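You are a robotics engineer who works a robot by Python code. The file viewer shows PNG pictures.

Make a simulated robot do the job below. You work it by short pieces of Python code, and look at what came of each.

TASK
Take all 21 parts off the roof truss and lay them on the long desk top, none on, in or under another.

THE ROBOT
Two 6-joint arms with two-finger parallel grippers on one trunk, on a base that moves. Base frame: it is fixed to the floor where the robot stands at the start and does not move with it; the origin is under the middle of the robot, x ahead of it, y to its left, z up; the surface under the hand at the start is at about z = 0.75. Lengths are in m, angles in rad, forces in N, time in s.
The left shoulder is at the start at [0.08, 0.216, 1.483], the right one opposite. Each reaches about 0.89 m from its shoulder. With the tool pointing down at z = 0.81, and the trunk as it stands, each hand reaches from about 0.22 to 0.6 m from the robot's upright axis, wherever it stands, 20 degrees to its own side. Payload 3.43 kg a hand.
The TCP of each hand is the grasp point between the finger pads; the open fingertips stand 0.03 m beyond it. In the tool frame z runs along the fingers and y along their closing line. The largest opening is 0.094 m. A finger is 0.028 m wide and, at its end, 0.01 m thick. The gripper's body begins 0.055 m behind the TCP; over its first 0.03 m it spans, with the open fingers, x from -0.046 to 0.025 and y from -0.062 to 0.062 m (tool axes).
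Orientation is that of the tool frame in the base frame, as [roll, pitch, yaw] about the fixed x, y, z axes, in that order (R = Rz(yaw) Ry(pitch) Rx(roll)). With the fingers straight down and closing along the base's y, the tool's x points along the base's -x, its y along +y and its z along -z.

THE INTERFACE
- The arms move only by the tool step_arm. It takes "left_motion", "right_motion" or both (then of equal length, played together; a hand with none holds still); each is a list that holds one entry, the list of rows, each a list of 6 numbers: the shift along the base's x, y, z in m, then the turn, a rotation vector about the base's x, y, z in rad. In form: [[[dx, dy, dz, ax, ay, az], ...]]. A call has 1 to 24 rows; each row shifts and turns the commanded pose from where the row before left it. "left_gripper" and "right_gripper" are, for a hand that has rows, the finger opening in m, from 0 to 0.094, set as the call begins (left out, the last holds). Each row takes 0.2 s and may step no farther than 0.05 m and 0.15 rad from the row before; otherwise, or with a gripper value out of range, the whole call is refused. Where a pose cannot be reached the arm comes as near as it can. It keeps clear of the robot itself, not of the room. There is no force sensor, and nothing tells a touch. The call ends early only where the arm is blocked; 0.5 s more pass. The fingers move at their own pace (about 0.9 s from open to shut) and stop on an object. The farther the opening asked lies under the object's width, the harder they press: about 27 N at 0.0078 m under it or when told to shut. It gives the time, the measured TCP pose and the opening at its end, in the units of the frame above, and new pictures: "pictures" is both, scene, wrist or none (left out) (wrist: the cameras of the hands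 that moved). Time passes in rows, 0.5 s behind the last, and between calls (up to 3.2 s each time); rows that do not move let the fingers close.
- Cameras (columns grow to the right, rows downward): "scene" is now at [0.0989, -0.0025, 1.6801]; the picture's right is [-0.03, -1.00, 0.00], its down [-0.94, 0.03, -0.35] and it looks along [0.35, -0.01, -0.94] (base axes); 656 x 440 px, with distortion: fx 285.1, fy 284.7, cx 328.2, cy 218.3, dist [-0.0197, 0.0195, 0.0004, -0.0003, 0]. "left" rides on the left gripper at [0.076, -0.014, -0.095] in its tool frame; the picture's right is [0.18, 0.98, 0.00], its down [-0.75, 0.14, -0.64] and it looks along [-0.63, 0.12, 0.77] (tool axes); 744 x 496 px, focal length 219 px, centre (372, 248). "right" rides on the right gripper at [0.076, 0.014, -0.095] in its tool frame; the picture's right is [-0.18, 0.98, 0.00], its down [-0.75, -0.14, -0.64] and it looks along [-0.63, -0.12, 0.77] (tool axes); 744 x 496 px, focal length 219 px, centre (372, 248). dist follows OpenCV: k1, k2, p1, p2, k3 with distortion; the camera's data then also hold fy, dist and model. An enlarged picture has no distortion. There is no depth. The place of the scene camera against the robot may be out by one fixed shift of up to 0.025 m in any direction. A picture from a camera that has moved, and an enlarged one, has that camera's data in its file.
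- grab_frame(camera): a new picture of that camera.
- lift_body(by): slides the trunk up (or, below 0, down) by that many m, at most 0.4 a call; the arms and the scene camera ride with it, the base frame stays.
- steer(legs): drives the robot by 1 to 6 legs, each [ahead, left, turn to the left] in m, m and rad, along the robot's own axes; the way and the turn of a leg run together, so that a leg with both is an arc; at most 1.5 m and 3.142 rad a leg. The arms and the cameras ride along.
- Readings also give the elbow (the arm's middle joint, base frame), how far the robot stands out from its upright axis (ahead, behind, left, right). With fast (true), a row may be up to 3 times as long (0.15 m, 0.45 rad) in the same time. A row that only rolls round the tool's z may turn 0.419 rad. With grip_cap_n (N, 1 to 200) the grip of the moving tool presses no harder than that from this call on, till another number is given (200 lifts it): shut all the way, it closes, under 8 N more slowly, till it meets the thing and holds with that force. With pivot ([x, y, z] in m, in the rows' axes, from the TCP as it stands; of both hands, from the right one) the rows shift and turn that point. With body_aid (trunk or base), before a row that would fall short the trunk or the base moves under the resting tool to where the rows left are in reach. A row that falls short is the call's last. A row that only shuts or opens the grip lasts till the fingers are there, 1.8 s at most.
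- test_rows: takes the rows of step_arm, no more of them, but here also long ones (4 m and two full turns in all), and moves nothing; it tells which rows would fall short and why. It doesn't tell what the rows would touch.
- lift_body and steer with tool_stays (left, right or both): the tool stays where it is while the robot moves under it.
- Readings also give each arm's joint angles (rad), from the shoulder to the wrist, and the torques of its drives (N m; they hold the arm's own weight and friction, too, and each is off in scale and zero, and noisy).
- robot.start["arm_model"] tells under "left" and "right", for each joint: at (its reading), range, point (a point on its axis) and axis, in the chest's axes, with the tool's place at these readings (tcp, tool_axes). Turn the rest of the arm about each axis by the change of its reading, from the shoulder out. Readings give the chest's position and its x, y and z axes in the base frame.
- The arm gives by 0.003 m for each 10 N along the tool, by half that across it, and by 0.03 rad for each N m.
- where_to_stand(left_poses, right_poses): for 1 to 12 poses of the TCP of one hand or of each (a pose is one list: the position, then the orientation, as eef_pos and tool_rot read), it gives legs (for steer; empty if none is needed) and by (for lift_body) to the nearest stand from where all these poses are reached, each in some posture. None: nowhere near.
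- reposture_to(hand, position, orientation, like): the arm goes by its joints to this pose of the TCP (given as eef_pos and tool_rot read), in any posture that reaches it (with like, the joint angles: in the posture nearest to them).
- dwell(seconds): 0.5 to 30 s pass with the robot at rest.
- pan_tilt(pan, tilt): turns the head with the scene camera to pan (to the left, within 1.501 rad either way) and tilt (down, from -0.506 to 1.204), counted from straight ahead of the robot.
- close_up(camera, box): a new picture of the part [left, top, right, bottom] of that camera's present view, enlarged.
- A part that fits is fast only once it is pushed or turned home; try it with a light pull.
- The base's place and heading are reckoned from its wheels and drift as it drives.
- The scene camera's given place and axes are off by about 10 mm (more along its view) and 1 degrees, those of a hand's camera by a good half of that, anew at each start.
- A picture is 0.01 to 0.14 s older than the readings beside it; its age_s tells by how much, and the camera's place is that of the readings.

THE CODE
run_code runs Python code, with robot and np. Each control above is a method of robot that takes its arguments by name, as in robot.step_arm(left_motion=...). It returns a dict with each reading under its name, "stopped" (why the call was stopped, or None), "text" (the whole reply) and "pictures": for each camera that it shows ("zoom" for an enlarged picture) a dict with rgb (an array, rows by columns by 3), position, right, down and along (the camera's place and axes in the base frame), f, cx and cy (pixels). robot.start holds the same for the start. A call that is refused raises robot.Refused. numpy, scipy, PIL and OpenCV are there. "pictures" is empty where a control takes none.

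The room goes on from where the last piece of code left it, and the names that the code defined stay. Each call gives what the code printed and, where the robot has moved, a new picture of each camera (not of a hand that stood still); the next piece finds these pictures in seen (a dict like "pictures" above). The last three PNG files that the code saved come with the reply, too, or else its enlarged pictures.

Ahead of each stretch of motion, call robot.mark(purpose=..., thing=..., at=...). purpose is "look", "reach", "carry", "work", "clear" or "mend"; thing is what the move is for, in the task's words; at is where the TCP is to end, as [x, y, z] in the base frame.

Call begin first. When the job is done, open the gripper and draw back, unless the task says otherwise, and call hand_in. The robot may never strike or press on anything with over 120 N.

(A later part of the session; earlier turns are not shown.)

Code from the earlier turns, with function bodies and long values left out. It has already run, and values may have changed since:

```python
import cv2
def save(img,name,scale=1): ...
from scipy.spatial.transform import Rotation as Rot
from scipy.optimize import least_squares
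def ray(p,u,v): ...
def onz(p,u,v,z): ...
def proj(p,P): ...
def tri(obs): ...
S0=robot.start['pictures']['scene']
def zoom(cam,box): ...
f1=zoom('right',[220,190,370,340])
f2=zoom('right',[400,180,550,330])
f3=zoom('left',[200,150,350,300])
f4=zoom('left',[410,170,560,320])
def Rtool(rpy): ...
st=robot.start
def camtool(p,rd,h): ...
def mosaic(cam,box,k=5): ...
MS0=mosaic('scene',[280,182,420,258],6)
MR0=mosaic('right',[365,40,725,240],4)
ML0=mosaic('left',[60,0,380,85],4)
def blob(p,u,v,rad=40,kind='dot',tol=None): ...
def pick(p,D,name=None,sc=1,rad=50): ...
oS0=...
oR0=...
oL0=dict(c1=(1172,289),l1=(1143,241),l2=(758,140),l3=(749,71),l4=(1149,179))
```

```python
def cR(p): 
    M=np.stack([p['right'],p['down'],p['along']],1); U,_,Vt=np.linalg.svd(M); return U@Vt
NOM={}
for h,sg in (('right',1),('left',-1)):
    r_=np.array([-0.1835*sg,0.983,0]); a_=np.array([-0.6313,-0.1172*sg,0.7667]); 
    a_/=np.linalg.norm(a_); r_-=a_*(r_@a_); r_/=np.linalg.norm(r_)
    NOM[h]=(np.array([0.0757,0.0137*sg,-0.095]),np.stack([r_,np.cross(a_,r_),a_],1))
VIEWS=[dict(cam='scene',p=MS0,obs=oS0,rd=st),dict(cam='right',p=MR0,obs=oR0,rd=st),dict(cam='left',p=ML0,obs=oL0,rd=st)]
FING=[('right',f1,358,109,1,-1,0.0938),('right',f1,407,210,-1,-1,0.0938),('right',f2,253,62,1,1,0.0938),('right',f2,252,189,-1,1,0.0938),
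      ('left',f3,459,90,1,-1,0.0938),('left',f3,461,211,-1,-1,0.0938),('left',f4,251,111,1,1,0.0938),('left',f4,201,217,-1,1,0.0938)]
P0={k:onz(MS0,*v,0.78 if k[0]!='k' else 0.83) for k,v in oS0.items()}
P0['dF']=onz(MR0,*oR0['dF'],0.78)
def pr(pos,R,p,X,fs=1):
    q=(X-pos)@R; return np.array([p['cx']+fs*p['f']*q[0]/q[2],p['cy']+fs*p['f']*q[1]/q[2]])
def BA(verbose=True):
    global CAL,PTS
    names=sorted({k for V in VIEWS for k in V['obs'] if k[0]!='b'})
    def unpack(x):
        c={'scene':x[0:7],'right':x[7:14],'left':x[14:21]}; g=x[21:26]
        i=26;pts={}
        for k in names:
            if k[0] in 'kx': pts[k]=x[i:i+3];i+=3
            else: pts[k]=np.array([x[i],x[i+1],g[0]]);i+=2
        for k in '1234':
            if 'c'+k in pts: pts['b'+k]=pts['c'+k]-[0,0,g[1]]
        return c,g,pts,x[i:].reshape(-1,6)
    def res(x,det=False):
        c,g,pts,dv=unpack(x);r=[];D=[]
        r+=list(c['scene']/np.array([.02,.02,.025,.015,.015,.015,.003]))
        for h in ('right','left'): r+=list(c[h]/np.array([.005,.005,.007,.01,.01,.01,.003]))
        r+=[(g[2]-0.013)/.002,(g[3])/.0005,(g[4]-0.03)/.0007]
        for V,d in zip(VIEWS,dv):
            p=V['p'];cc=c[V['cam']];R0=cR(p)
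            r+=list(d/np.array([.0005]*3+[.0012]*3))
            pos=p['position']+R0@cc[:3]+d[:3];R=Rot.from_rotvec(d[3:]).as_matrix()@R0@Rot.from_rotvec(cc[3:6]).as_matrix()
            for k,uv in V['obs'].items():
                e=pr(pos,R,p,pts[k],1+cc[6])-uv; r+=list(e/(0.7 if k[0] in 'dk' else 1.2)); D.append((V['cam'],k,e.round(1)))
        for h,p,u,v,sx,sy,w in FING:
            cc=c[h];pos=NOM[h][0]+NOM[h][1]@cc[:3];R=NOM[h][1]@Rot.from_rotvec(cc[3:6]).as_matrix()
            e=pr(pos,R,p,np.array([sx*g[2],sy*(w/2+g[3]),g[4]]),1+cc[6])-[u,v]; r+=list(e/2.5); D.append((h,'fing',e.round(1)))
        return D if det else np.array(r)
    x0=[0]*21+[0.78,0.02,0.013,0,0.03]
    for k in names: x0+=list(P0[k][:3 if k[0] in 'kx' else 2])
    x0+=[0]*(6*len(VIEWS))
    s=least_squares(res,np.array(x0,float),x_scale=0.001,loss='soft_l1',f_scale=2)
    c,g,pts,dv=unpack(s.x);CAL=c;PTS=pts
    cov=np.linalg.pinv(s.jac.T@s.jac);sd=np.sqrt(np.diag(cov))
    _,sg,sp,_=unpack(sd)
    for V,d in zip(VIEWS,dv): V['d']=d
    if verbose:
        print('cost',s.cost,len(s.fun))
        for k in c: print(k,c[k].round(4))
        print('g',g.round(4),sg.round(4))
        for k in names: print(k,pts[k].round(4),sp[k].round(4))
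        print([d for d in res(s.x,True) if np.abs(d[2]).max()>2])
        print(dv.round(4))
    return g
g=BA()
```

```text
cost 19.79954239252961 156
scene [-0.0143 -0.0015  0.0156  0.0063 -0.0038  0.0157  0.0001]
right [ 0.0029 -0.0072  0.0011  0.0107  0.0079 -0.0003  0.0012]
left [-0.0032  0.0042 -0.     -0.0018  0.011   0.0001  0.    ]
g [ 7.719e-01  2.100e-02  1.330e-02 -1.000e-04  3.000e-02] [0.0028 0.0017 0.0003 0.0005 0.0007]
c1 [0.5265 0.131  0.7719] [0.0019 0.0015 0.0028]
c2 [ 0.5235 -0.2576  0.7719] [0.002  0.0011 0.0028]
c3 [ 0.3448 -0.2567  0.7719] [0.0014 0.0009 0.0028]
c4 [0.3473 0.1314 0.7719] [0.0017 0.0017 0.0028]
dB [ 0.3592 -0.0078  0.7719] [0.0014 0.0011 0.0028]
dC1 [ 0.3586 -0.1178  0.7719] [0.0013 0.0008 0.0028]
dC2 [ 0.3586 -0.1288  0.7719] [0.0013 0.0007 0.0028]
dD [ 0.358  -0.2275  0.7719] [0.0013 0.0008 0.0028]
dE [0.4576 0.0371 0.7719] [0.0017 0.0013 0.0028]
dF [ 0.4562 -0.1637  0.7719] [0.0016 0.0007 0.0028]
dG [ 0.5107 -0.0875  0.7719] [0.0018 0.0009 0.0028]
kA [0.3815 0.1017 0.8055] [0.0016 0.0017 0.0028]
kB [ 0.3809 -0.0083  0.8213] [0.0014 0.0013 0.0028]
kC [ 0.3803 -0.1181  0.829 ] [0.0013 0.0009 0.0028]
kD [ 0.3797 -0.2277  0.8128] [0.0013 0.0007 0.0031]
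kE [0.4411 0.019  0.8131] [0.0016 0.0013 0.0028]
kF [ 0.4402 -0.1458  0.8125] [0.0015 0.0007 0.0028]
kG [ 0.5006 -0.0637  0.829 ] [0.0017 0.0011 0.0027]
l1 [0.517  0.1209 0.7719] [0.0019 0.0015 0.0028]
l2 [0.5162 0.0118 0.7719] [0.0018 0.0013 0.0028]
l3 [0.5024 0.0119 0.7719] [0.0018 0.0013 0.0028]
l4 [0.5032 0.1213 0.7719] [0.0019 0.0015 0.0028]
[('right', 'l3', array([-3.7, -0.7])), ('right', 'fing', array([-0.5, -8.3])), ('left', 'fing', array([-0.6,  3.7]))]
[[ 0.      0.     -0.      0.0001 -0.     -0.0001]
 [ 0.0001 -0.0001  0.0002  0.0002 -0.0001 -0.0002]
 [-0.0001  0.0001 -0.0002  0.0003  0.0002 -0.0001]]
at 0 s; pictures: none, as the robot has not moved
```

```python
RD=np.diag([-1.,1.,-1.])
def Rz(a): return Rot.from_rotvec([0,0,a]).as_matrix()
CMD={'right':[np.array([0.3730,-0.2697,1.0138]),RD.copy()],'left':[np.array([0.5858,0.1665,1.0204]),RD.copy()]}
LAST=st; LOG=[]
def plan(h,wps,R1=None,v=0.22,acc=0.5,rad=0.04,turn=(0,1),vs=None,w=0.13):
    """rows through way points with rounded corners; vs: speed limit per leg"""
    p0,R0=CMD[h]; P=[p0]+[np.array(q,float) for q in wps]
    if R1 is None: R1=R0
    vs=vs or [v]*len(wps); rads=rad if isinstance(rad,(list,tuple)) else [rad]*len(wps)
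    pts=[P[0]];vl=[vs[0]]
    def line(a,b,vv):
        n=max(1,int(np.linalg.norm(b-a)/0.0005))
        for i in range(1,n+1): pts.append(a+(b-a)*i/n); vl.append(vv)
    for i in range(1,len(P)):
        if i==len(P)-1: line(pts[-1],P[i],vs[i-1]); break
        a,b,c=P[i-1],P[i],P[i+1]; la,lc=np.linalg.norm(b-pts[-1]),np.linalg.norm(c-b)
        r1=min(rads[i-1],la); r2=min(rads[i-1],lc*(0.5 if i<len(P)-2 else 0.9))
        s=b-(b-a)/max(np.linalg.norm(b-a),1e-9)*r1; e=b+(c-b)/max(lc,1e-9)*r2
        line(pts[-1],s,vs[i-1]); n=max(2,int((r1+r2)/0.0005))
        for t in np.linspace(0,1,n)[1:]:
            pts.append((1-t)**2*s+2*t*(1-t)*b+t*t*e); vl.append(min(max(vs[i-1],vs[i]),0.16))
    pts=np.array(pts);ds=np.maximum(np.linalg.norm(np.diff(pts,axis=0),axis=1),1e-9);S=np.r_[0,np.cumsum(ds)]
    rv=Rot.from_matrix(R1@R0.T).as_rotvec(); ang=np.linalg.norm(rv)
    t0,t1=[(x if x>=0 else S[-1]+x) for x in turn] if turn!=(0,1) else (0,S[-1])
    fr=np.clip((S-t0)/max(t1-t0,1e-6),0,1)
    vl=np.array(vl,float)
    if ang>1e-4:
        dfr=np.gradient(fr,S); vl=np.minimum(vl,(w/0.2)/np.maximum(ang*dfr,1e-6))
    vl[0]=vl[-1]=0.012
    for i in range(1,len(vl)): vl[i]=min(vl[i],np.sqrt(vl[i-1]**2+2*acc*ds[i-1]))
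    for i in range(len(vl)-2,-1,-1): vl[i]=min(vl[i],np.sqrt(vl[i+1]**2+2*acc*ds[i]))
    T=np.r_[0,np.cumsum(ds/(0.5*(vl[1:]+vl[:-1])))]
    n=max(1,int(np.ceil(T[-1]/0.2))); tt=np.linspace(0,T[-1],n+1)
    Q=np.stack([np.interp(tt,T,pts[:,i]) for i in range(3)],1); F=np.interp(tt,T,fr); F[-1]=1;F[0]=0
    return np.hstack([np.diff(Q,axis=0),np.diff(F)[:,None]*rv[None]])
def run(h,rows,grip=None,quiet=False,**kw):
    global LAST
    rows=np.array(rows,float).reshape(-1,6)
    assert len(rows)<=24,len(rows)
    a={h+'_motion':[rows.tolist()]}
    if grip is not None: a[h+'_gripper']=float(grip)
    r=robot.step_arm(**a,**kw); LAST=r
    for q in rows:
        CMD[h][0]=CMD[h][0]+q[:3]; CMD[h][1]=Rot.from_rotvec(q[3:]).as_matrix()@CMD[h][1]
    e=np.array(r[h+'_eef_pos'])-CMD[h][0]; er=Rot.from_matrix(Rtool(r[h+'_tool_rot'])@CMD[h][1].T).as_rotvec()
    LOG.append((h,CMD[h][0].copy(),e,er,r[h+'_joint torques'],r[h+'_grip_width']))
    if not quiet: print(h,'n',len(rows),'t',r['t'],'pos',r[h+'_eef_pos'],'err mm',(e*1000).round(1),'rot',er.round(3),'w',r[h+'_grip_width'],'tq',r[h+'_joint torques'],'stop',r['stopped'])
    if r['stopped']: print(r['text']); raise RuntimeError('stopped')
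    return r
J={k[1]:PTS[k].copy() for k in PTS if k[0]=='k'}
tgt=J['D']+[0,0,0.03+0.035]
rows=plan('right',[tgt]); print(rows.round(4))
t=robot.test_rows(right_motion=[rows.tolist()]); print(t['text'])
robot.mark(purpose='reach',thing='black knob at the right end of the truss',at=(J['D']+[0,0,0.0145]).tolist())
r=run('right',rows,0.04); print(r['text'])
```

```text
[[ 0.0005  0.0028 -0.0092  0.      0.      0.    ]
 [ 0.0012  0.0073 -0.0235  0.      0.      0.    ]
 [ 0.0017  0.0109 -0.0353  0.      0.      0.    ]
 [ 0.0017  0.0109 -0.0353  0.      0.      0.    ]
 [ 0.0012  0.0073 -0.0235  0.      0.      0.    ]
 [ 0.0005  0.0028 -0.0092  0.      0.      0.    ]]
every row is in reach
right n 6 t 1.6 pos [0.3802, -0.2285, 0.8777] err mm [ 0.5 -0.8 -0.1] rot [-0.003  0.005  0.002] w 0.0396 tq [-0.14, 5.61, -0.18, 7.24, 0.18, 0.0, -0.03] stop None
t: 1.6
left_eef_pos: [0.5863, 0.1662, 1.0198]
left_tool_rot: [3.142, 0.002, -3.14]
left_grip_width: 0.0938
left_joint angles: [-0.096, 0.456, 0.0, 1.395, 0.0, -1.85, 0.096]
left_joint torques: [-0.28, 15.72, -0.18, 8.02, -0.05, -0.02, -0.02]
left_elbow: [0.2725, 0.1955, 1.1746]
right_eef_pos: [0.3802, -0.2285, 0.8777]
right_tool_rot: [-3.139, -0.005, -3.14]
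right_grip_width: 0.0396
right_joint angles: [0.04, -0.148, 0.0, 1.723, -0.002, -1.578, -0.04]
right_joint torques: [-0.14, 5.61, -0.18, 7.24, 0.18, 0.0, -0.03]
right_elbow: [0.0641, -0.2142, 1.1169]
right joints allow a turn about the tool's z of: [2.967, -2.967]
trunk travel left (down, up): [-0.814, 0.026]
robot x, y, heading: [-0.0006, 0.0004, 0.002]
stands out: [0.632, 0.332, 0.304, 0.305]
chest position: [-0.0004, -0.0001, 1.4826]
chest axes: [[1.0, 0.0, -0.0002], [0.0, 1.0, 0.0], [0.0002, 0.0, 1.0]]
head pan, tilt: [-0.035, 1.216]
at 2 s; pictures: scene, right
```

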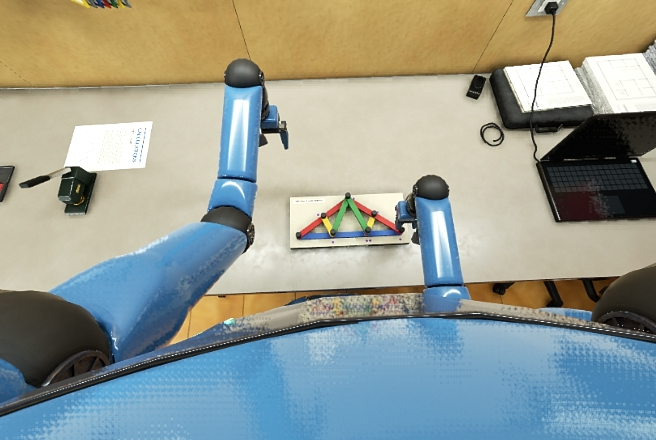

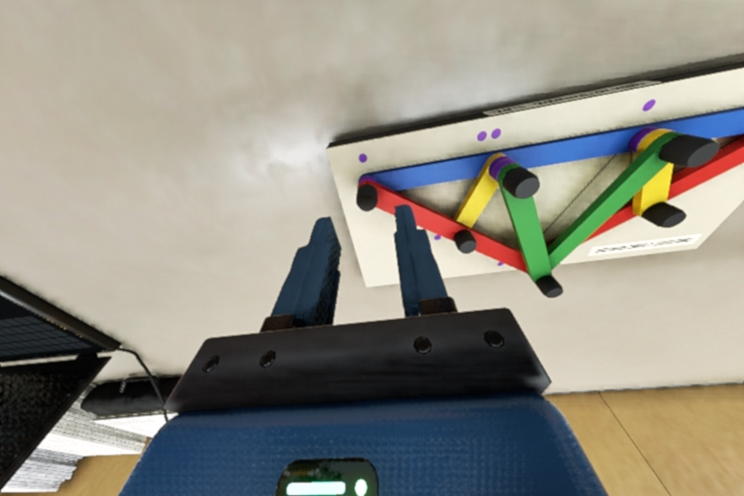

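```python
def fix(p,cam=None):
    cam=cam or p['cam'];cc=CAL[cam];R0=cR(p);R=R0@Rot.from_rotvec(cc[3:6]).as_matrix()
    q=dict(p);q['position']=p['position']+R0@cc[:3];q['right'],q['down'],q['along']=R.T;q['f']=p['f']*(1+cc[6]);q['cam']=cam
    if 'fy' in p: q['fy']=p['fy']*(1+cc[6])
    return q
MR1=mosaic('right',[295,85,744,310],4); rd1=LAST
q=fix(MR1)
D={k:tuple(proj(q,PTS[k])[0]) for k in ['kB','kC','kD','kE','kF','kG','dB','dC1','dC2','dD','c1','c2','c3']}
print({k:np.round(v,1) for k,v in D.items()})
oR1=pick(MR1,D,'a.png',rad=110)
print({k:np.round(np.array(oR1[k])-D[k],1) for k in oR1})
f7=zoom('right',[295,190,445,290]); save(f7['rgb'],'b.png',2)
print(camtool(MR1,LAST,'right')['position'], MR1['position']-CMD['right'][0])
```

```text
{'kB': array([1635.4,  280. ]), 'kC': array([932.8, 414.6]), 'kD': array([286.3, 473.1]), 'kE': array([1518.8,  542.1]), 'kF': array([692.7, 650.3]), 'kG': array([1039. ,  833.6]), 'dB': array([1418.1,   80.9]), 'dC1': array([805.6, 193.8]), 'dC2': array([748.8, 204.3]), 'dD': array([270.6, 292.2]), 'c1': array([1605.6,  654.2]), 'c2': array([284.2, 810.4]), 'c3': array([120.5, 253.9])}
{'kB': array([-1.8, -1.1]), 'kC': array([-1.8, -1. ]), 'kD': array([13.7,  0.1]), 'kE': array([-0.5, -1.1]), 'kF': array([-0.1, -1.2]), 'kG': array([-0. , -1.3]), 'dB': array([-2.2,  0.2]), 'dC1': array([-1.4, -0.1]), 'dC2': array([-1.1, -0.1]), 'dD': array([ 0.5, -0.1]), 'c1': array([0., 0.]), 'c2': array([0., 0.]), 'c3': array([0., 0.])}
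[ 0.07554707  0.01487577 -0.09406233] [-0.07464172  0.01422383  0.09426839]
at 2 s; pictures: a.png, b.png
```

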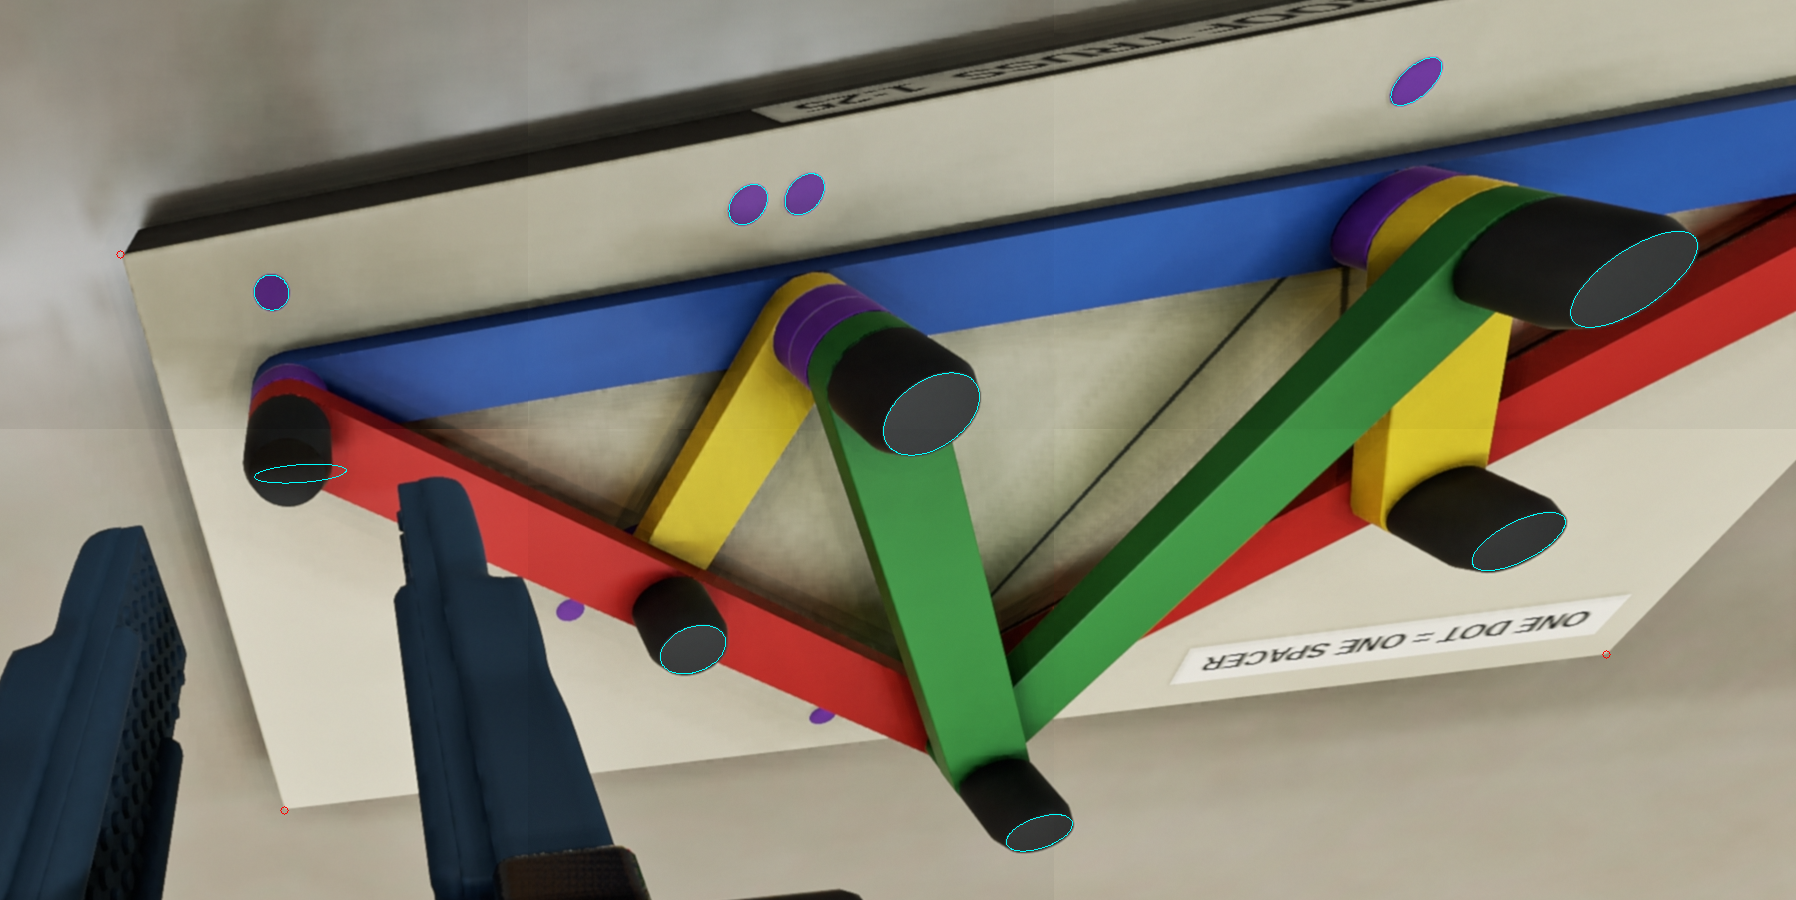

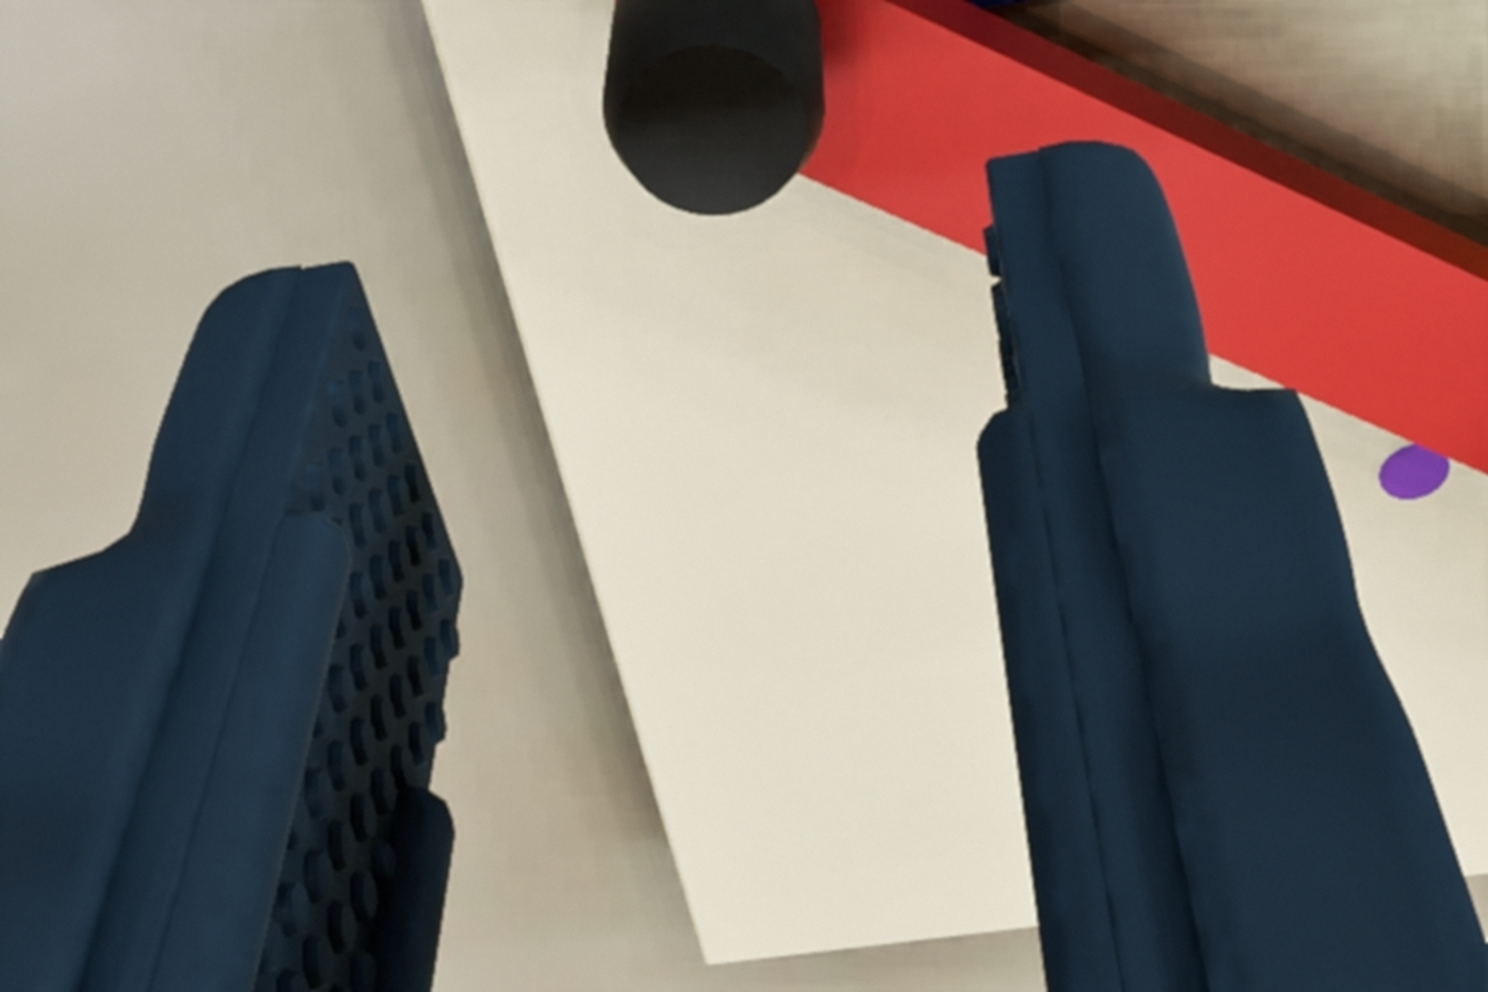

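```python
oR1.pop('kD'); oR1['c2']=(284.5,807); oR1['c3']=(124,254)
VIEWS.append(dict(cam='right',p=MR1,obs=oR1,rd=rd1))
FING+= [('right',f7,352/2,262/2,1,-1,0.04),('right',f7,463/2,577/2,-1,-1,0.04),('right',f7,987/2,160/2,1,1,0.04)]
P0.update(PTS)
g=BA()
```

```text
cost 22.73467895044046 192
scene [-0.0152  0.0001  0.0148  0.0078 -0.0032  0.0147  0.0001]
right [ 0.0033 -0.0072  0.0003  0.0098  0.006  -0.002   0.0011]
left [-0.0038  0.0039 -0.0009 -0.0043  0.0144  0.0014  0.0001]
g [7.712e-01 2.070e-02 1.330e-02 2.000e-04 3.000e-02] [0.0018 0.0016 0.0002 0.0003 0.0007]
c1 [0.5267 0.1316 0.7712] [0.0016 0.0012 0.0018]
c2 [ 0.5239 -0.2578  0.7712] [0.0015 0.0008 0.0018]
c3 [ 0.3449 -0.2567  0.7712] [0.001  0.0006 0.0018]
c4 [0.347  0.1318 0.7712] [0.0014 0.0012 0.0018]
dB [ 0.3592 -0.0074  0.7712] [0.0011 0.0008 0.0018]
dC1 [ 0.3586 -0.1176  0.7712] [0.001  0.0005 0.0018]
dC2 [ 0.3586 -0.1286  0.7712] [0.001  0.0005 0.0018]
dD [ 0.3581 -0.2277  0.7712] [0.001  0.0005 0.0018]
dE [0.4577 0.0375 0.7712] [0.0014 0.001  0.0018]
dF [ 0.4566 -0.1636  0.7712] [0.0011 0.0006 0.0018]
dG [ 0.5111 -0.0872  0.7712] [0.0013 0.0007 0.0018]
kA [0.3813 0.1022 0.8047] [0.0014 0.0012 0.0018]
kB [ 0.3807 -0.008   0.8209] [0.0011 0.0009 0.0017]
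kC [ 0.3803 -0.1179  0.8286] [0.001  0.0006 0.0017]
kD [ 0.3799 -0.2278  0.8122] [0.001  0.0005 0.0022]
kE [0.4409 0.0194 0.8126] [0.0012 0.0009 0.0018]
kF [ 0.4403 -0.1456  0.8123] [0.0011 0.0005 0.0018]
kG [ 0.5006 -0.0634  0.8287] [0.0012 0.0008 0.0017]
l1 [0.5171 0.1215 0.7712] [0.0015 0.0011 0.0018]
l2 [0.5165 0.0122 0.7712] [0.0014 0.0011 0.0018]
l3 [0.5026 0.0124 0.7712] [0.0014 0.0011 0.0018]
l4 [0.5032 0.1219 0.7712] [0.0015 0.0011 0.0018]
[('right', 'l1', array([2.1, 1.8])), ('right', 'l3', array([-4. , -0.7])), ('right', 'fing', array([-0.5, -8.9])), ('left', 'fing', array([-0.9,  3.6]))]
[[ 0.      0.     -0.      0.     -0.     -0.0001]
 [ 0.0001 -0.      0.0001  0.0005 -0.0003  0.0002]
 [-0.0001  0.0001 -0.0002  0.0004  0.0002 -0.0001]
 [-0.     -0.0001  0.0001 -0.0004  0.0002 -0.0004]]
at 2 s; pictures: none, as the robot has not moved
```

```python
J={k[1]:PTS[k].copy() for k in PTS if k[0]=='k'}
ZB=0.7708; ZD=0.7503
tgt=np.array([J['D'][0],J['D'][1],ZB+0.024+0.003+0.03])
r=run('right',plan('right',[tgt],v=0.12))
r=run('right',[[0]*6],0.0)
a=zoom('right',[290,170,450,300])
robot.mark(purpose='work',thing='black knob at the right end of the truss',at=(tgt+[0,0,0.02]).tolist())
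r=run('right',plan('right',[tgt+[0,0,0.02]],v=0.04))
b=zoom('right',[290,170,450,300])
c=zoom('scene',[370,205,430,255])
save(np.vstack([np.hstack([a['rgb'],b['rgb']])]),'a.png');save(c['rgb'],'b.png')
```

```text
right n 4 t 2.7 pos [0.3803, -0.2287, 0.8276] err mm [ 0.4 -0.9 -0.2] rot [-0.003  0.003  0.002] w 0.0394 tq [-0.93, 5.38, -0.27, 6.6, 0.19, -0.04, 0.02] stop None
right n 1 t 3.5 pos [0.38, -0.228, 0.8281] err mm [ 0.1 -0.2  0.3] rot [-0.001  0.003  0.002] w 0.0169 tq [-1.01, 5.4, -0.19, 6.52, 0.39, -0.03, -0.01] stop None
right n 3 t 4.5 pos [0.3807, -0.2277, 0.8477] err mm [ 0.8  0.1 -0.1] rot [-0.001  0.003  0.002] w 0.0169 tq [-0.37, 5.8, -0.09, 7.16, 0.1, -0.14, -0.04] stop None
at 5 s; pictures: scene, right, a.png, b.png
```

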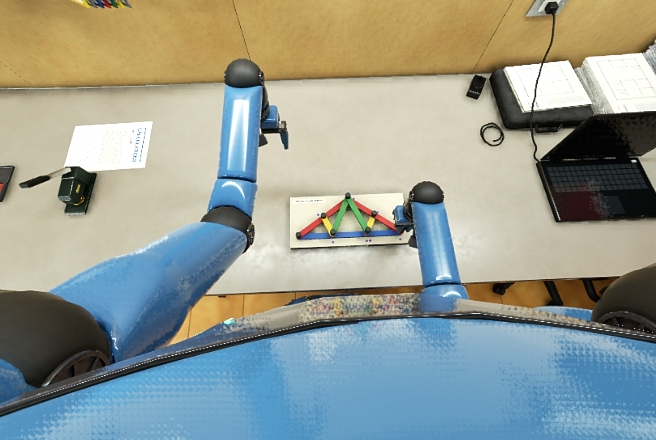

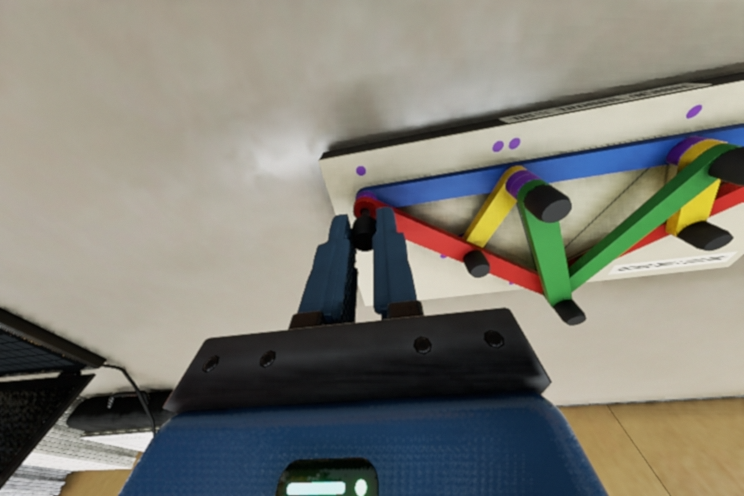

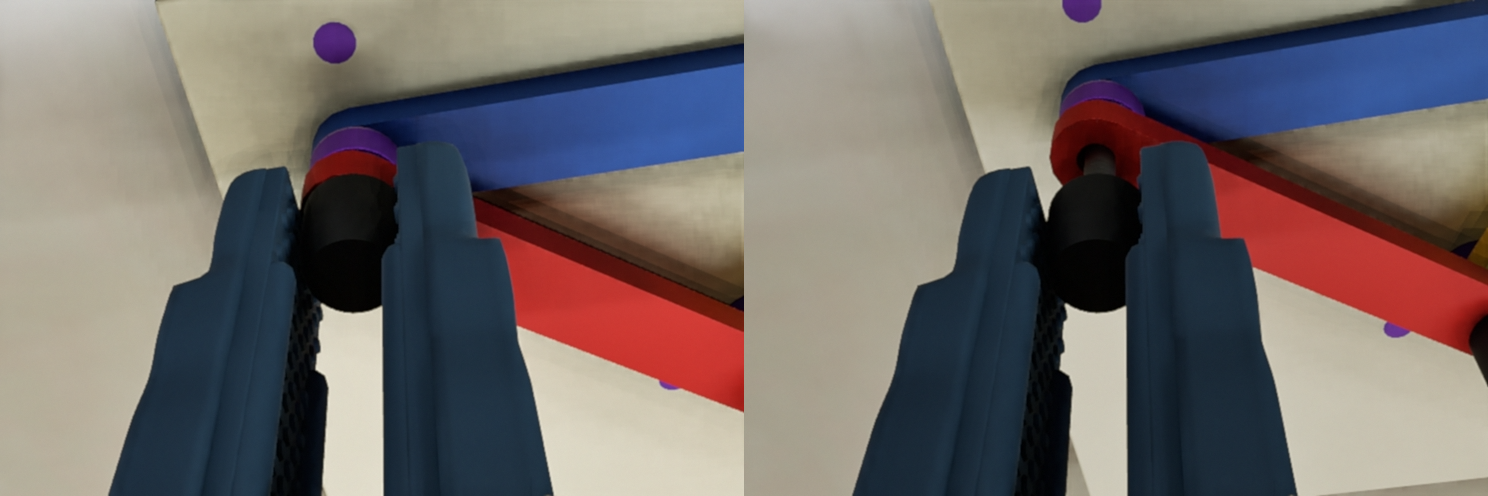

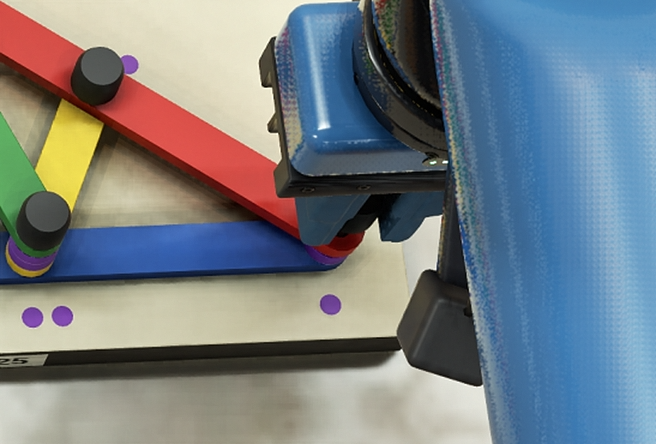

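```python
r=run('right',plan('right',[tgt+[0,0,0.06]],v=0.07))
b=zoom('right',[290,150,450,280])
c=zoom('scene',[375,195,435,250])
save(b['rgb'],'a.png',1.5);save(c['rgb'],'b.png',1.5)
```

```text
right n 4 t 5.7 pos [0.3792, -0.228, 0.8872] err mm [-0.7 -0.2 -0.6] rot [-0.001  0.003  0.002] w 0.0169 tq [-0.21, 6.24, -0.26, 6.86, 0.09, -0.13, -0.05] stop None
at 6 s; pictures: scene, right, a.png, b.png
```

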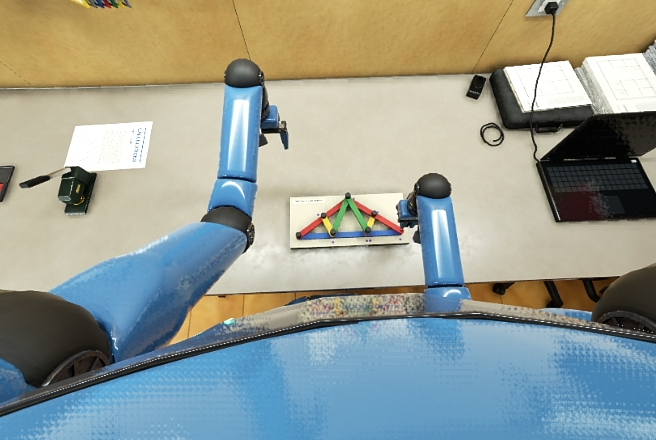

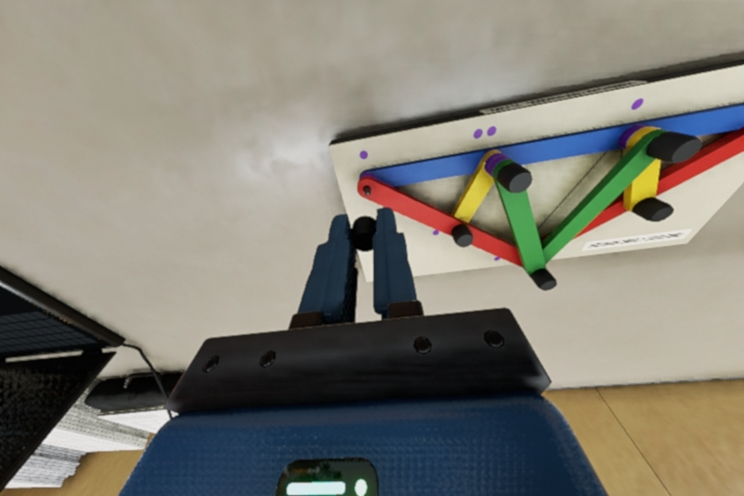

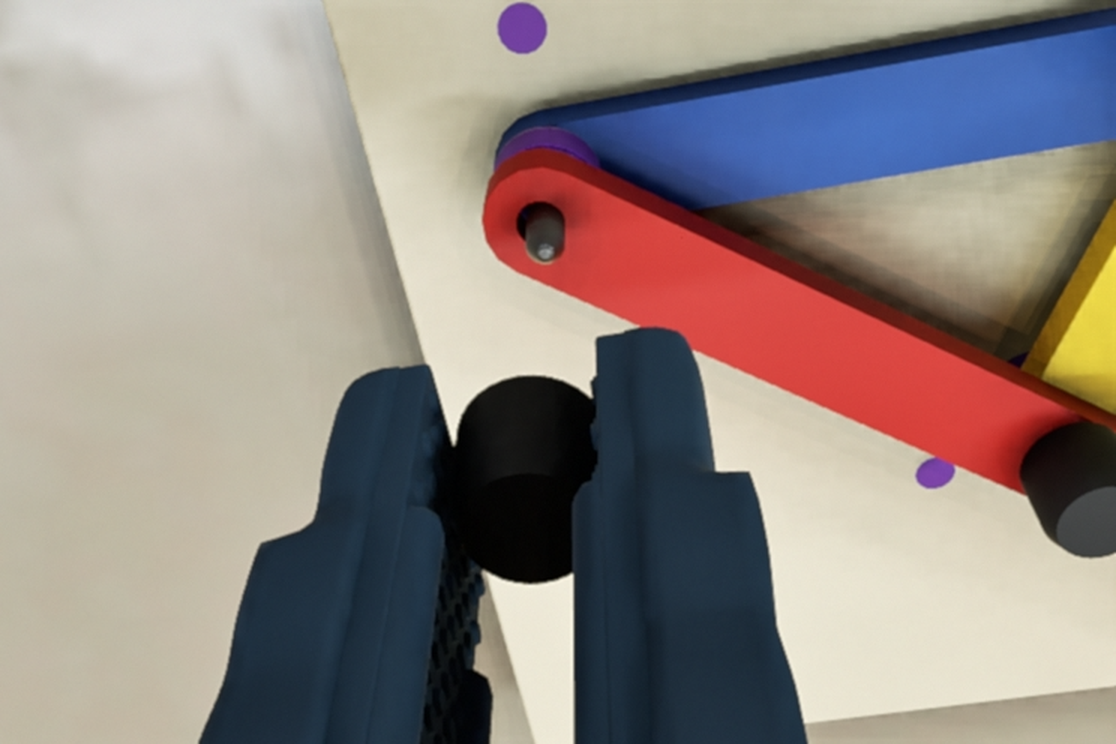

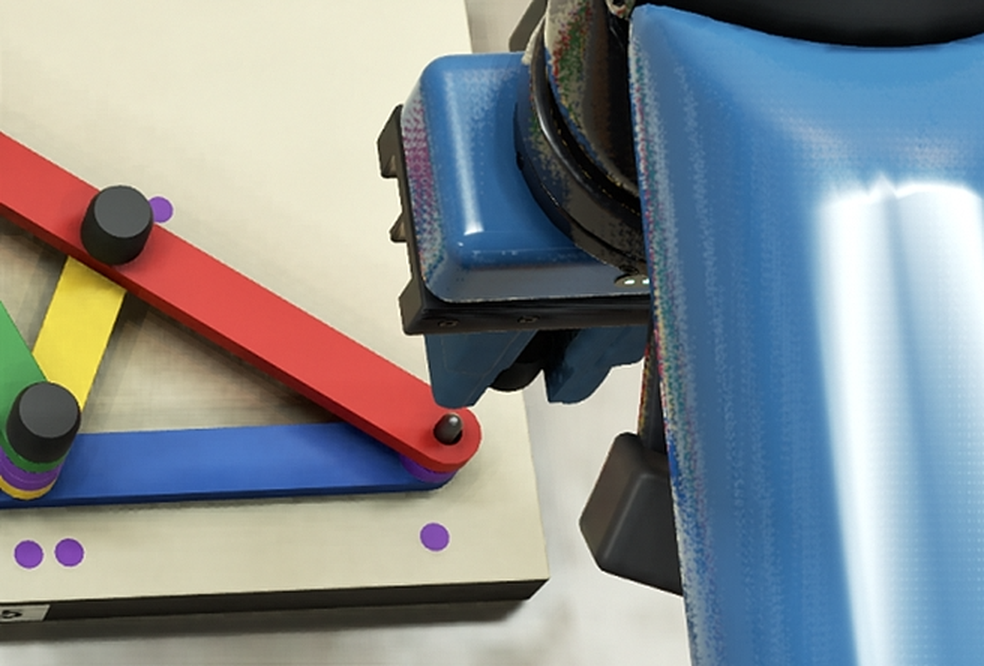

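```python
def along_z(p,u,v,xy):
    o,d=ray(p,u,v); t=((np.array(xy[:2])-o[:2])@d[:2])/(d[:2]@d[:2]); return o+t*d
print('post tip',along_z(fix(b,'right'),545/1.5,251/1.5,J['D']), tri([(fix(b,'right'),545/1.5,251/1.5),(fix(c,'scene'),451/1.5,421/1.5)]))
print('b3',along_z(fix(MR1),138,229,PTS['c3']),along_z(fix(c,'scene'),530/1.5,598/1.5,PTS['c3']),along_z(fix(c,'scene'),549/1.5,579/1.5,PTS['c3']))
e=zoom('right',[310,110,400,170]); save(e['rgb'],'a.png',1.5)
q=fix(S0,'scene')
for uv in [(210,295),(420,285),(600,277),(145,168),(96,172),(85,213),(537,162),(556,221),(492,133)]:
    print(uv,onz(q,*uv,0.75).round(3))
def reachable(h,p,yaw=0):
    d=np.array(p)-CMD[h][0]; rv=Rot.from_matrix(Rz(yaw)@RD@CMD[h][1].T).as_rotvec()
    return robot.test_rows(**{h+'_motion':[[list(d)+list(rv)]]})['text']
for p in [(0.30,-0.32,0.784),(0.28,-0.385,0.78),(0.47,-0.385,0.78),(0.47,-0.45,0.78),(0.39,-0.51,0.78),(0.33,-0.45,0.78),(0.5,-0.063,0.80),(0.5,-0.063,0.90),(0.3,-0.32,0.88)]:
    print(p,reachable('right',p))
print(reachable('right',(0.285,-0.063,0.78),np.pi/2),reachable('right',(0.285,-0.063,0.87),np.pi/2))
for p in [(0.28,0.195,0.78),(0.48,0.195,0.78),(0.47,0.26,0.78),(0.39,0.32,0.78),(0.44,-0.036,0.82),(0.44,-0.036,0.89)]:
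    print(p,reachable('left',p))
```

```text
post tip [ 0.37997808 -0.22729783  0.80192756] (array([ 0.37898749, -0.22717226,  0.8044726 ]), [np.float64(0.0002147016266158503), np.float64(0.0002147016266160915)])
b3 [ 0.34510313 -0.2565523   0.75052079] [ 0.34455724 -0.25704727  0.7499333 ] [ 0.3444283  -0.25716167  0.76950528]
(210, 295) [0.212 0.386 0.75 ]
(420, 285) [ 0.211 -0.275  0.75 ]
(600, 277) [ 0.209 -0.847  0.75 ]
(145, 168) [0.686 0.675 0.75 ]
(96, 172) [0.678 0.853 0.75 ]
(85, 213) [0.514 0.852 0.75 ]
(537, 162) [ 0.635 -0.781  0.75 ]
(556, 221) [ 0.402 -0.774  0.75 ]
(492, 133) [ 0.772 -0.648  0.75 ]
(0.3, -0.32, 0.784) every row is in reach
(0.28, -0.385, 0.78) every row is in reach
(0.47, -0.385, 0.78) every row is in reach
(0.47, -0.45, 0.78) every row is in reach
(0.39, -0.51, 0.78) every row is in reach
(0.33, -0.45, 0.78) every row is in reach
(0.5, -0.063, 0.8) every row is in reach
(0.5, -0.063, 0.9) every row is in reach
(0.3, -0.32, 0.88) every row is in reach
every row is in reach every row is in reach
(0.28, 0.195, 0.78) every row is in reach
(0.48, 0.195, 0.78) every row is in reach
(0.47, 0.26, 0.78) every row is in reach
(0.39, 0.32, 0.78) every row is in reach
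(0.44, -0.036, 0.82) every row is in reach
(0.44, -0.036, 0.89) every row is in reach
at 6 s; pictures: scene, a.png
```

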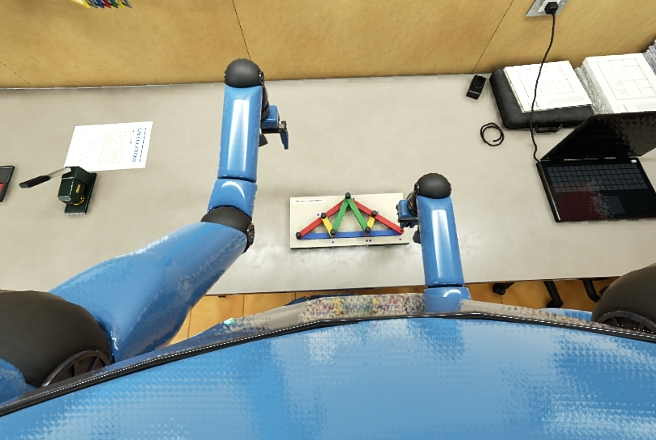

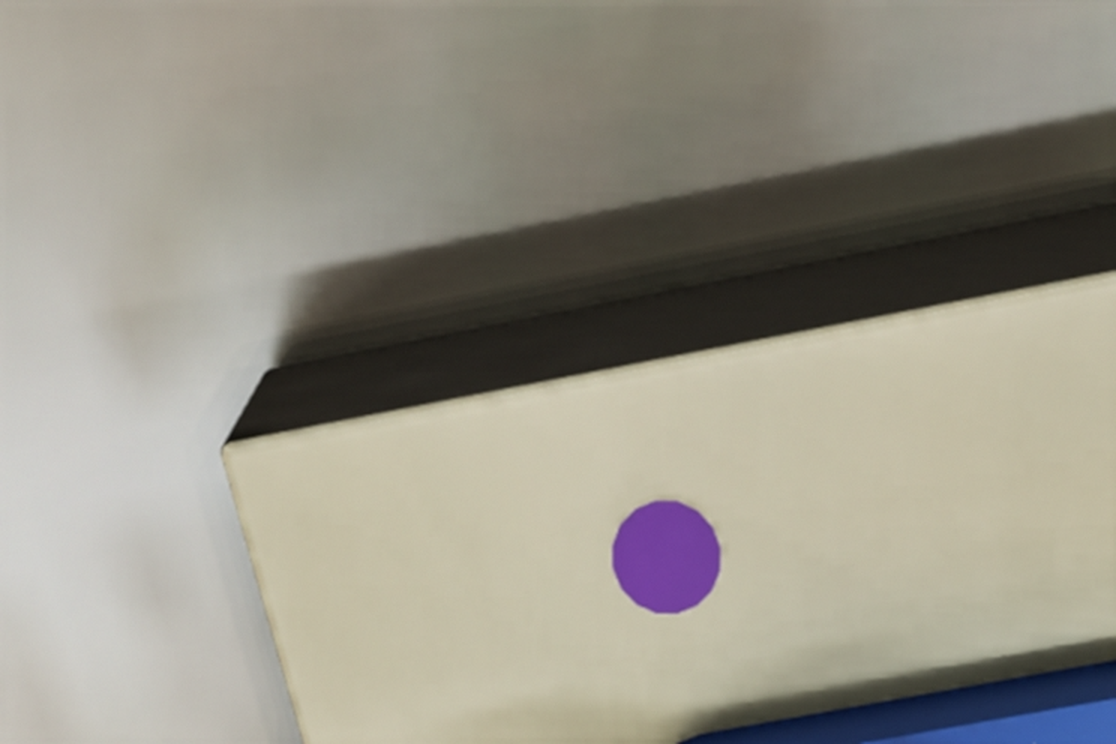

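```python
ZB=0.7706; ZD=0.7506
put=np.array([0.35,-0.32,tgt[2]-0.044+0.0003])
robot.mark(purpose='carry',thing='black cap from the right end post',at=put.tolist())
rows=plan('right',[put+[0,0,0.06],put+[0,0,0.012],put],vs=[0.2,0.15,0.05],rad=[0.04,0.0,0]); print(rows[:,:3].round(4))
r=run('right',rows)
b=zoom('right',[290,160,450,290]); save(b['rgb'],'a.png',1.5)
```

```text
[[-0.0033 -0.0103 -0.0049]
 [-0.0087 -0.0267 -0.0127]
 [-0.0097 -0.03   -0.0147]
 [-0.007  -0.0217 -0.0208]
 [-0.0012 -0.0036 -0.0283]
 [ 0.      0.     -0.0141]
 [ 0.      0.     -0.0083]]
right n 7 t 7.4 pos [0.3507, -0.3209, 0.7838] err mm [ 0.7 -0.9 -0.3] rot [-0.003  0.003  0.002] w 0.0169 tq [-0.01, 5.54, -0.22, 6.53, 0.11, -0.04, -0.05] stop None
at 7 s; pictures: scene, right, a.png
```

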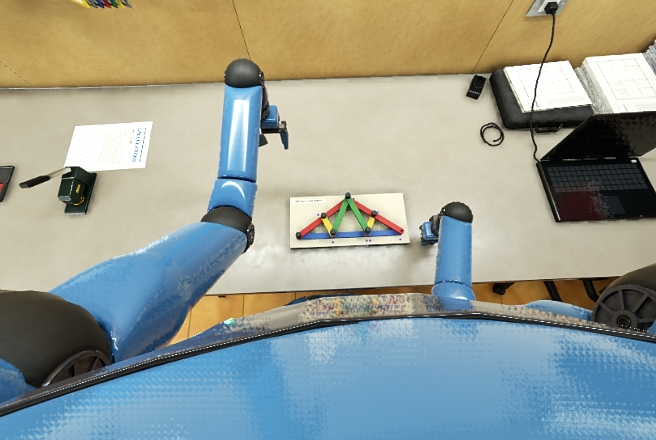

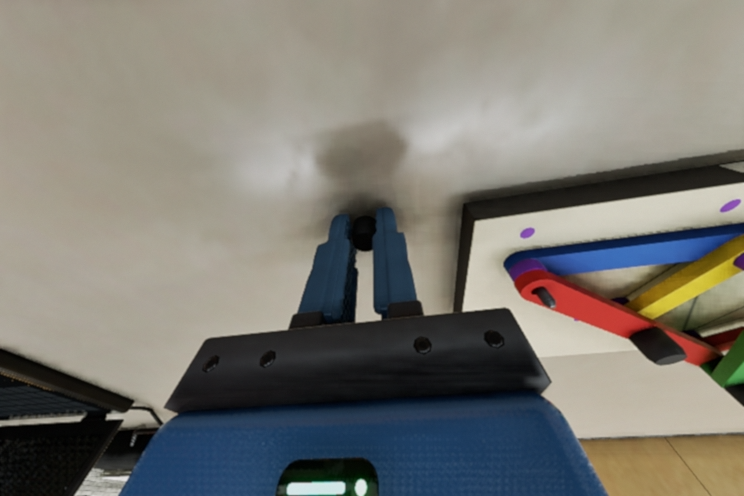

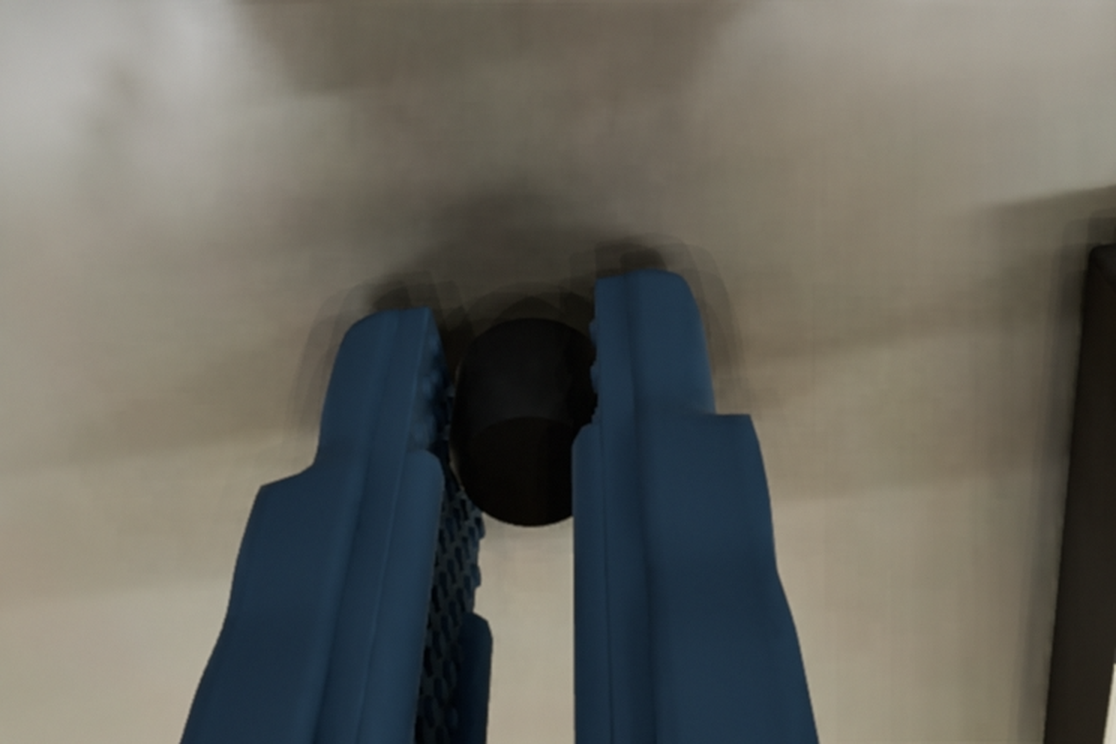

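```python
from scipy.spatial import cKDTree
JX={k:J[k][:2].copy() for k in J}
def cyl(xy,r,z0,z1):
    a=np.linspace(0,2*np.pi,24,endpoint=False); zs=np.linspace(z0,z1,max(2,int((z1-z0)/0.002)+1))
    P=[[xy[0]+r*np.cos(t),xy[1]+r*np.sin(t),z] for t in a for z in zs]+[[xy[0]+r/2*np.cos(t),xy[1]+r/2*np.sin(t),z] for t in a[::2] for z in (z0,z1)]
    return np.array(P)
def barpts(p,q,z0):
    d=q-p;L=np.linalg.norm(d);d=d/L;n=np.array([-d[1],d[0]])
    P=[[*(p+d*s+n*t),z] for s in np.arange(0,L,0.002) for t in (-.009,-.0045,0,.0045,.009) for z in (z0,z0+.004,z0+.008)]
    return np.vstack([P,cyl(p,.009,z0,z0+.008),cyl(q,.009,z0,z0+.008)])
NL=dict(A=2,B=4,C=5,D=3,E=3,F=3,G=5)
BARS=dict(blue=('A','D',0),redL=('A','G',1),redR=('D','G',2),yelL=('B','E',2),yelR=('C','F',1),grnL=('B','G',3),grnR=('C','G',4))
SP=dict(spB=('B',1),spC3=('C',3),spC2=('C',2),spD=('D',1),spE=('E',0),spF=('F',0),spG=('G',0))
OB={}
for k in JX:
    OB['cap'+k]=cyl(JX[k],.009,ZB+.008*NL[k],ZB+.008*NL[k]+.018); OB['post'+k]=cyl(JX[k],.003,ZB,ZB+.008*NL[k]+.012)
for k,(p,q,l) in BARS.items(): OB[k]=barpts(JX[p],JX[q],ZB+.008*l)
for k,(p,l) in SP.items(): OB[k]=cyl(JX[p],.009,ZB+.008*l,ZB+.008*l+.008)
OB['board']=np.array([[x,y,ZB] for x in np.arange(.345,.527,.003) for y in np.arange(-.258,.133,.003)])
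OB['capD']=cyl(put[:2],.009,ZD,ZD+.018)
def poses(h,rows,sub=5):
    p,R=CMD[h][0].copy(),CMD[h][1].copy();out=[]
    for q in rows:
        for i in range(sub):
            p=p+q[:3]/sub;R=Rot.from_rotvec(q[3:]/sub).as_matrix()@R;out.append((p,R))
    return out
def clearance(h,rows,w,held=None,skipz=0.0):
    bx=[]
    for s in (1,-1):
        bx+=[([0,s*(w/2+.005),.021],[.014,.005,.009]),([0,s*(w/2+.0095),-.0215],[.014,.0095,.0335])]
    bx+=[([-.0105,0,-.08],[.0355,.062,.025]),([.076,0,-.1],[.03,.035,.025])]
    res={};PS=poses(h,rows)
    for k,P in OB.items():
        if k==held: continue
        m=1
        for p,R in PS:
            Q=(P-p)@R
            for c_,e_ in bx: m=min(m,np.linalg.norm(np.maximum(np.abs(Q-c_)-e_,0),axis=1).min())
        res[k]=round(m*1000,1)
    out={'hand':sorted(res.items(),key=lambda x:x[1])[:4]}
    if held:
        H=(OB[held]-CMD[h][0])@CMD[h][1]; H=H[::3]; p0=CMD[h][0];res={}
        PS=[(p,R) for p,R in PS if np.linalg.norm((p-p0)[:2])>0.0005 or np.abs(R-CMD[h][1]).max()>0.003]
        allH=np.vstack([H@R.T+p for p,R in PS])
        for k,P in OB.items():
            if k!=held: res[k]=round(cKDTree(P).query(allH)[0].min()*1000,1)
        out['held']=sorted(res.items(),key=lambda x:x[1])[:4]
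    return out
def look(h,name='a.png',box=None,sc=1.0):
    box=box or ([285,150,455,285] if h=='right' else [290,120,460,255])
    z=zoom(h,box); z['cam']=h
    if name: save(z['rgb'],name,sc)
    return z
robot.mark(purpose='clear',thing='black cap from the right end post',at=CMD['right'][0].tolist())
r=run('right',[[0]*6],0.038)
b2=zoom('right',[290,160,450,290]); save(np.hstack([b['rgb'],b2['rgb']]),'a.png')
def cap_tcp(k): return np.array([*JX[k],ZB+.008*NL[k]+.003+.03])
tg=cap_tcp('F'); p=CMD['right'][0]
rows=plan('right',[[p[0],p[1],0.865],[tg[0],tg[1],0.885],tg],vs=[0.2,0.22,0.1],rad=[0.05,0.032,0]); print(rows[:,:3].round(4))
print(clearance('right',rows,0.038))
```

```text
right n 1 t 8.1 pos [0.3511, -0.3201, 0.7825] err mm [ 1.1 -0.1 -1.6] rot [-0.003  0.003  0.002] w 0.038 tq [-0.35, 6.24, -0.24, 6.31, 0.09, -0.08, -0.02] stop None
[[ 0.      0.      0.0111]
 [ 0.0001  0.0003  0.0274]
 [ 0.0045  0.0086  0.0281]
 [ 0.0114  0.0219  0.0164]
 [ 0.0147  0.0284  0.0046]
 [ 0.0189  0.0365  0.0042]
 [ 0.0189  0.0364  0.0042]
 [ 0.0147  0.0283  0.0004]
 [ 0.0071  0.0137 -0.0224]
 [ 0.0001  0.0002 -0.0195]
 [ 0.      0.     -0.0111]]
{'hand': [('redR', np.float64(3.0)), ('grnR', np.float64(5.0)), ('capD', np.float64(10.0)), ('capF', np.float64(10.0))]}
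at 8 s; pictures: scene, right, a.png
```

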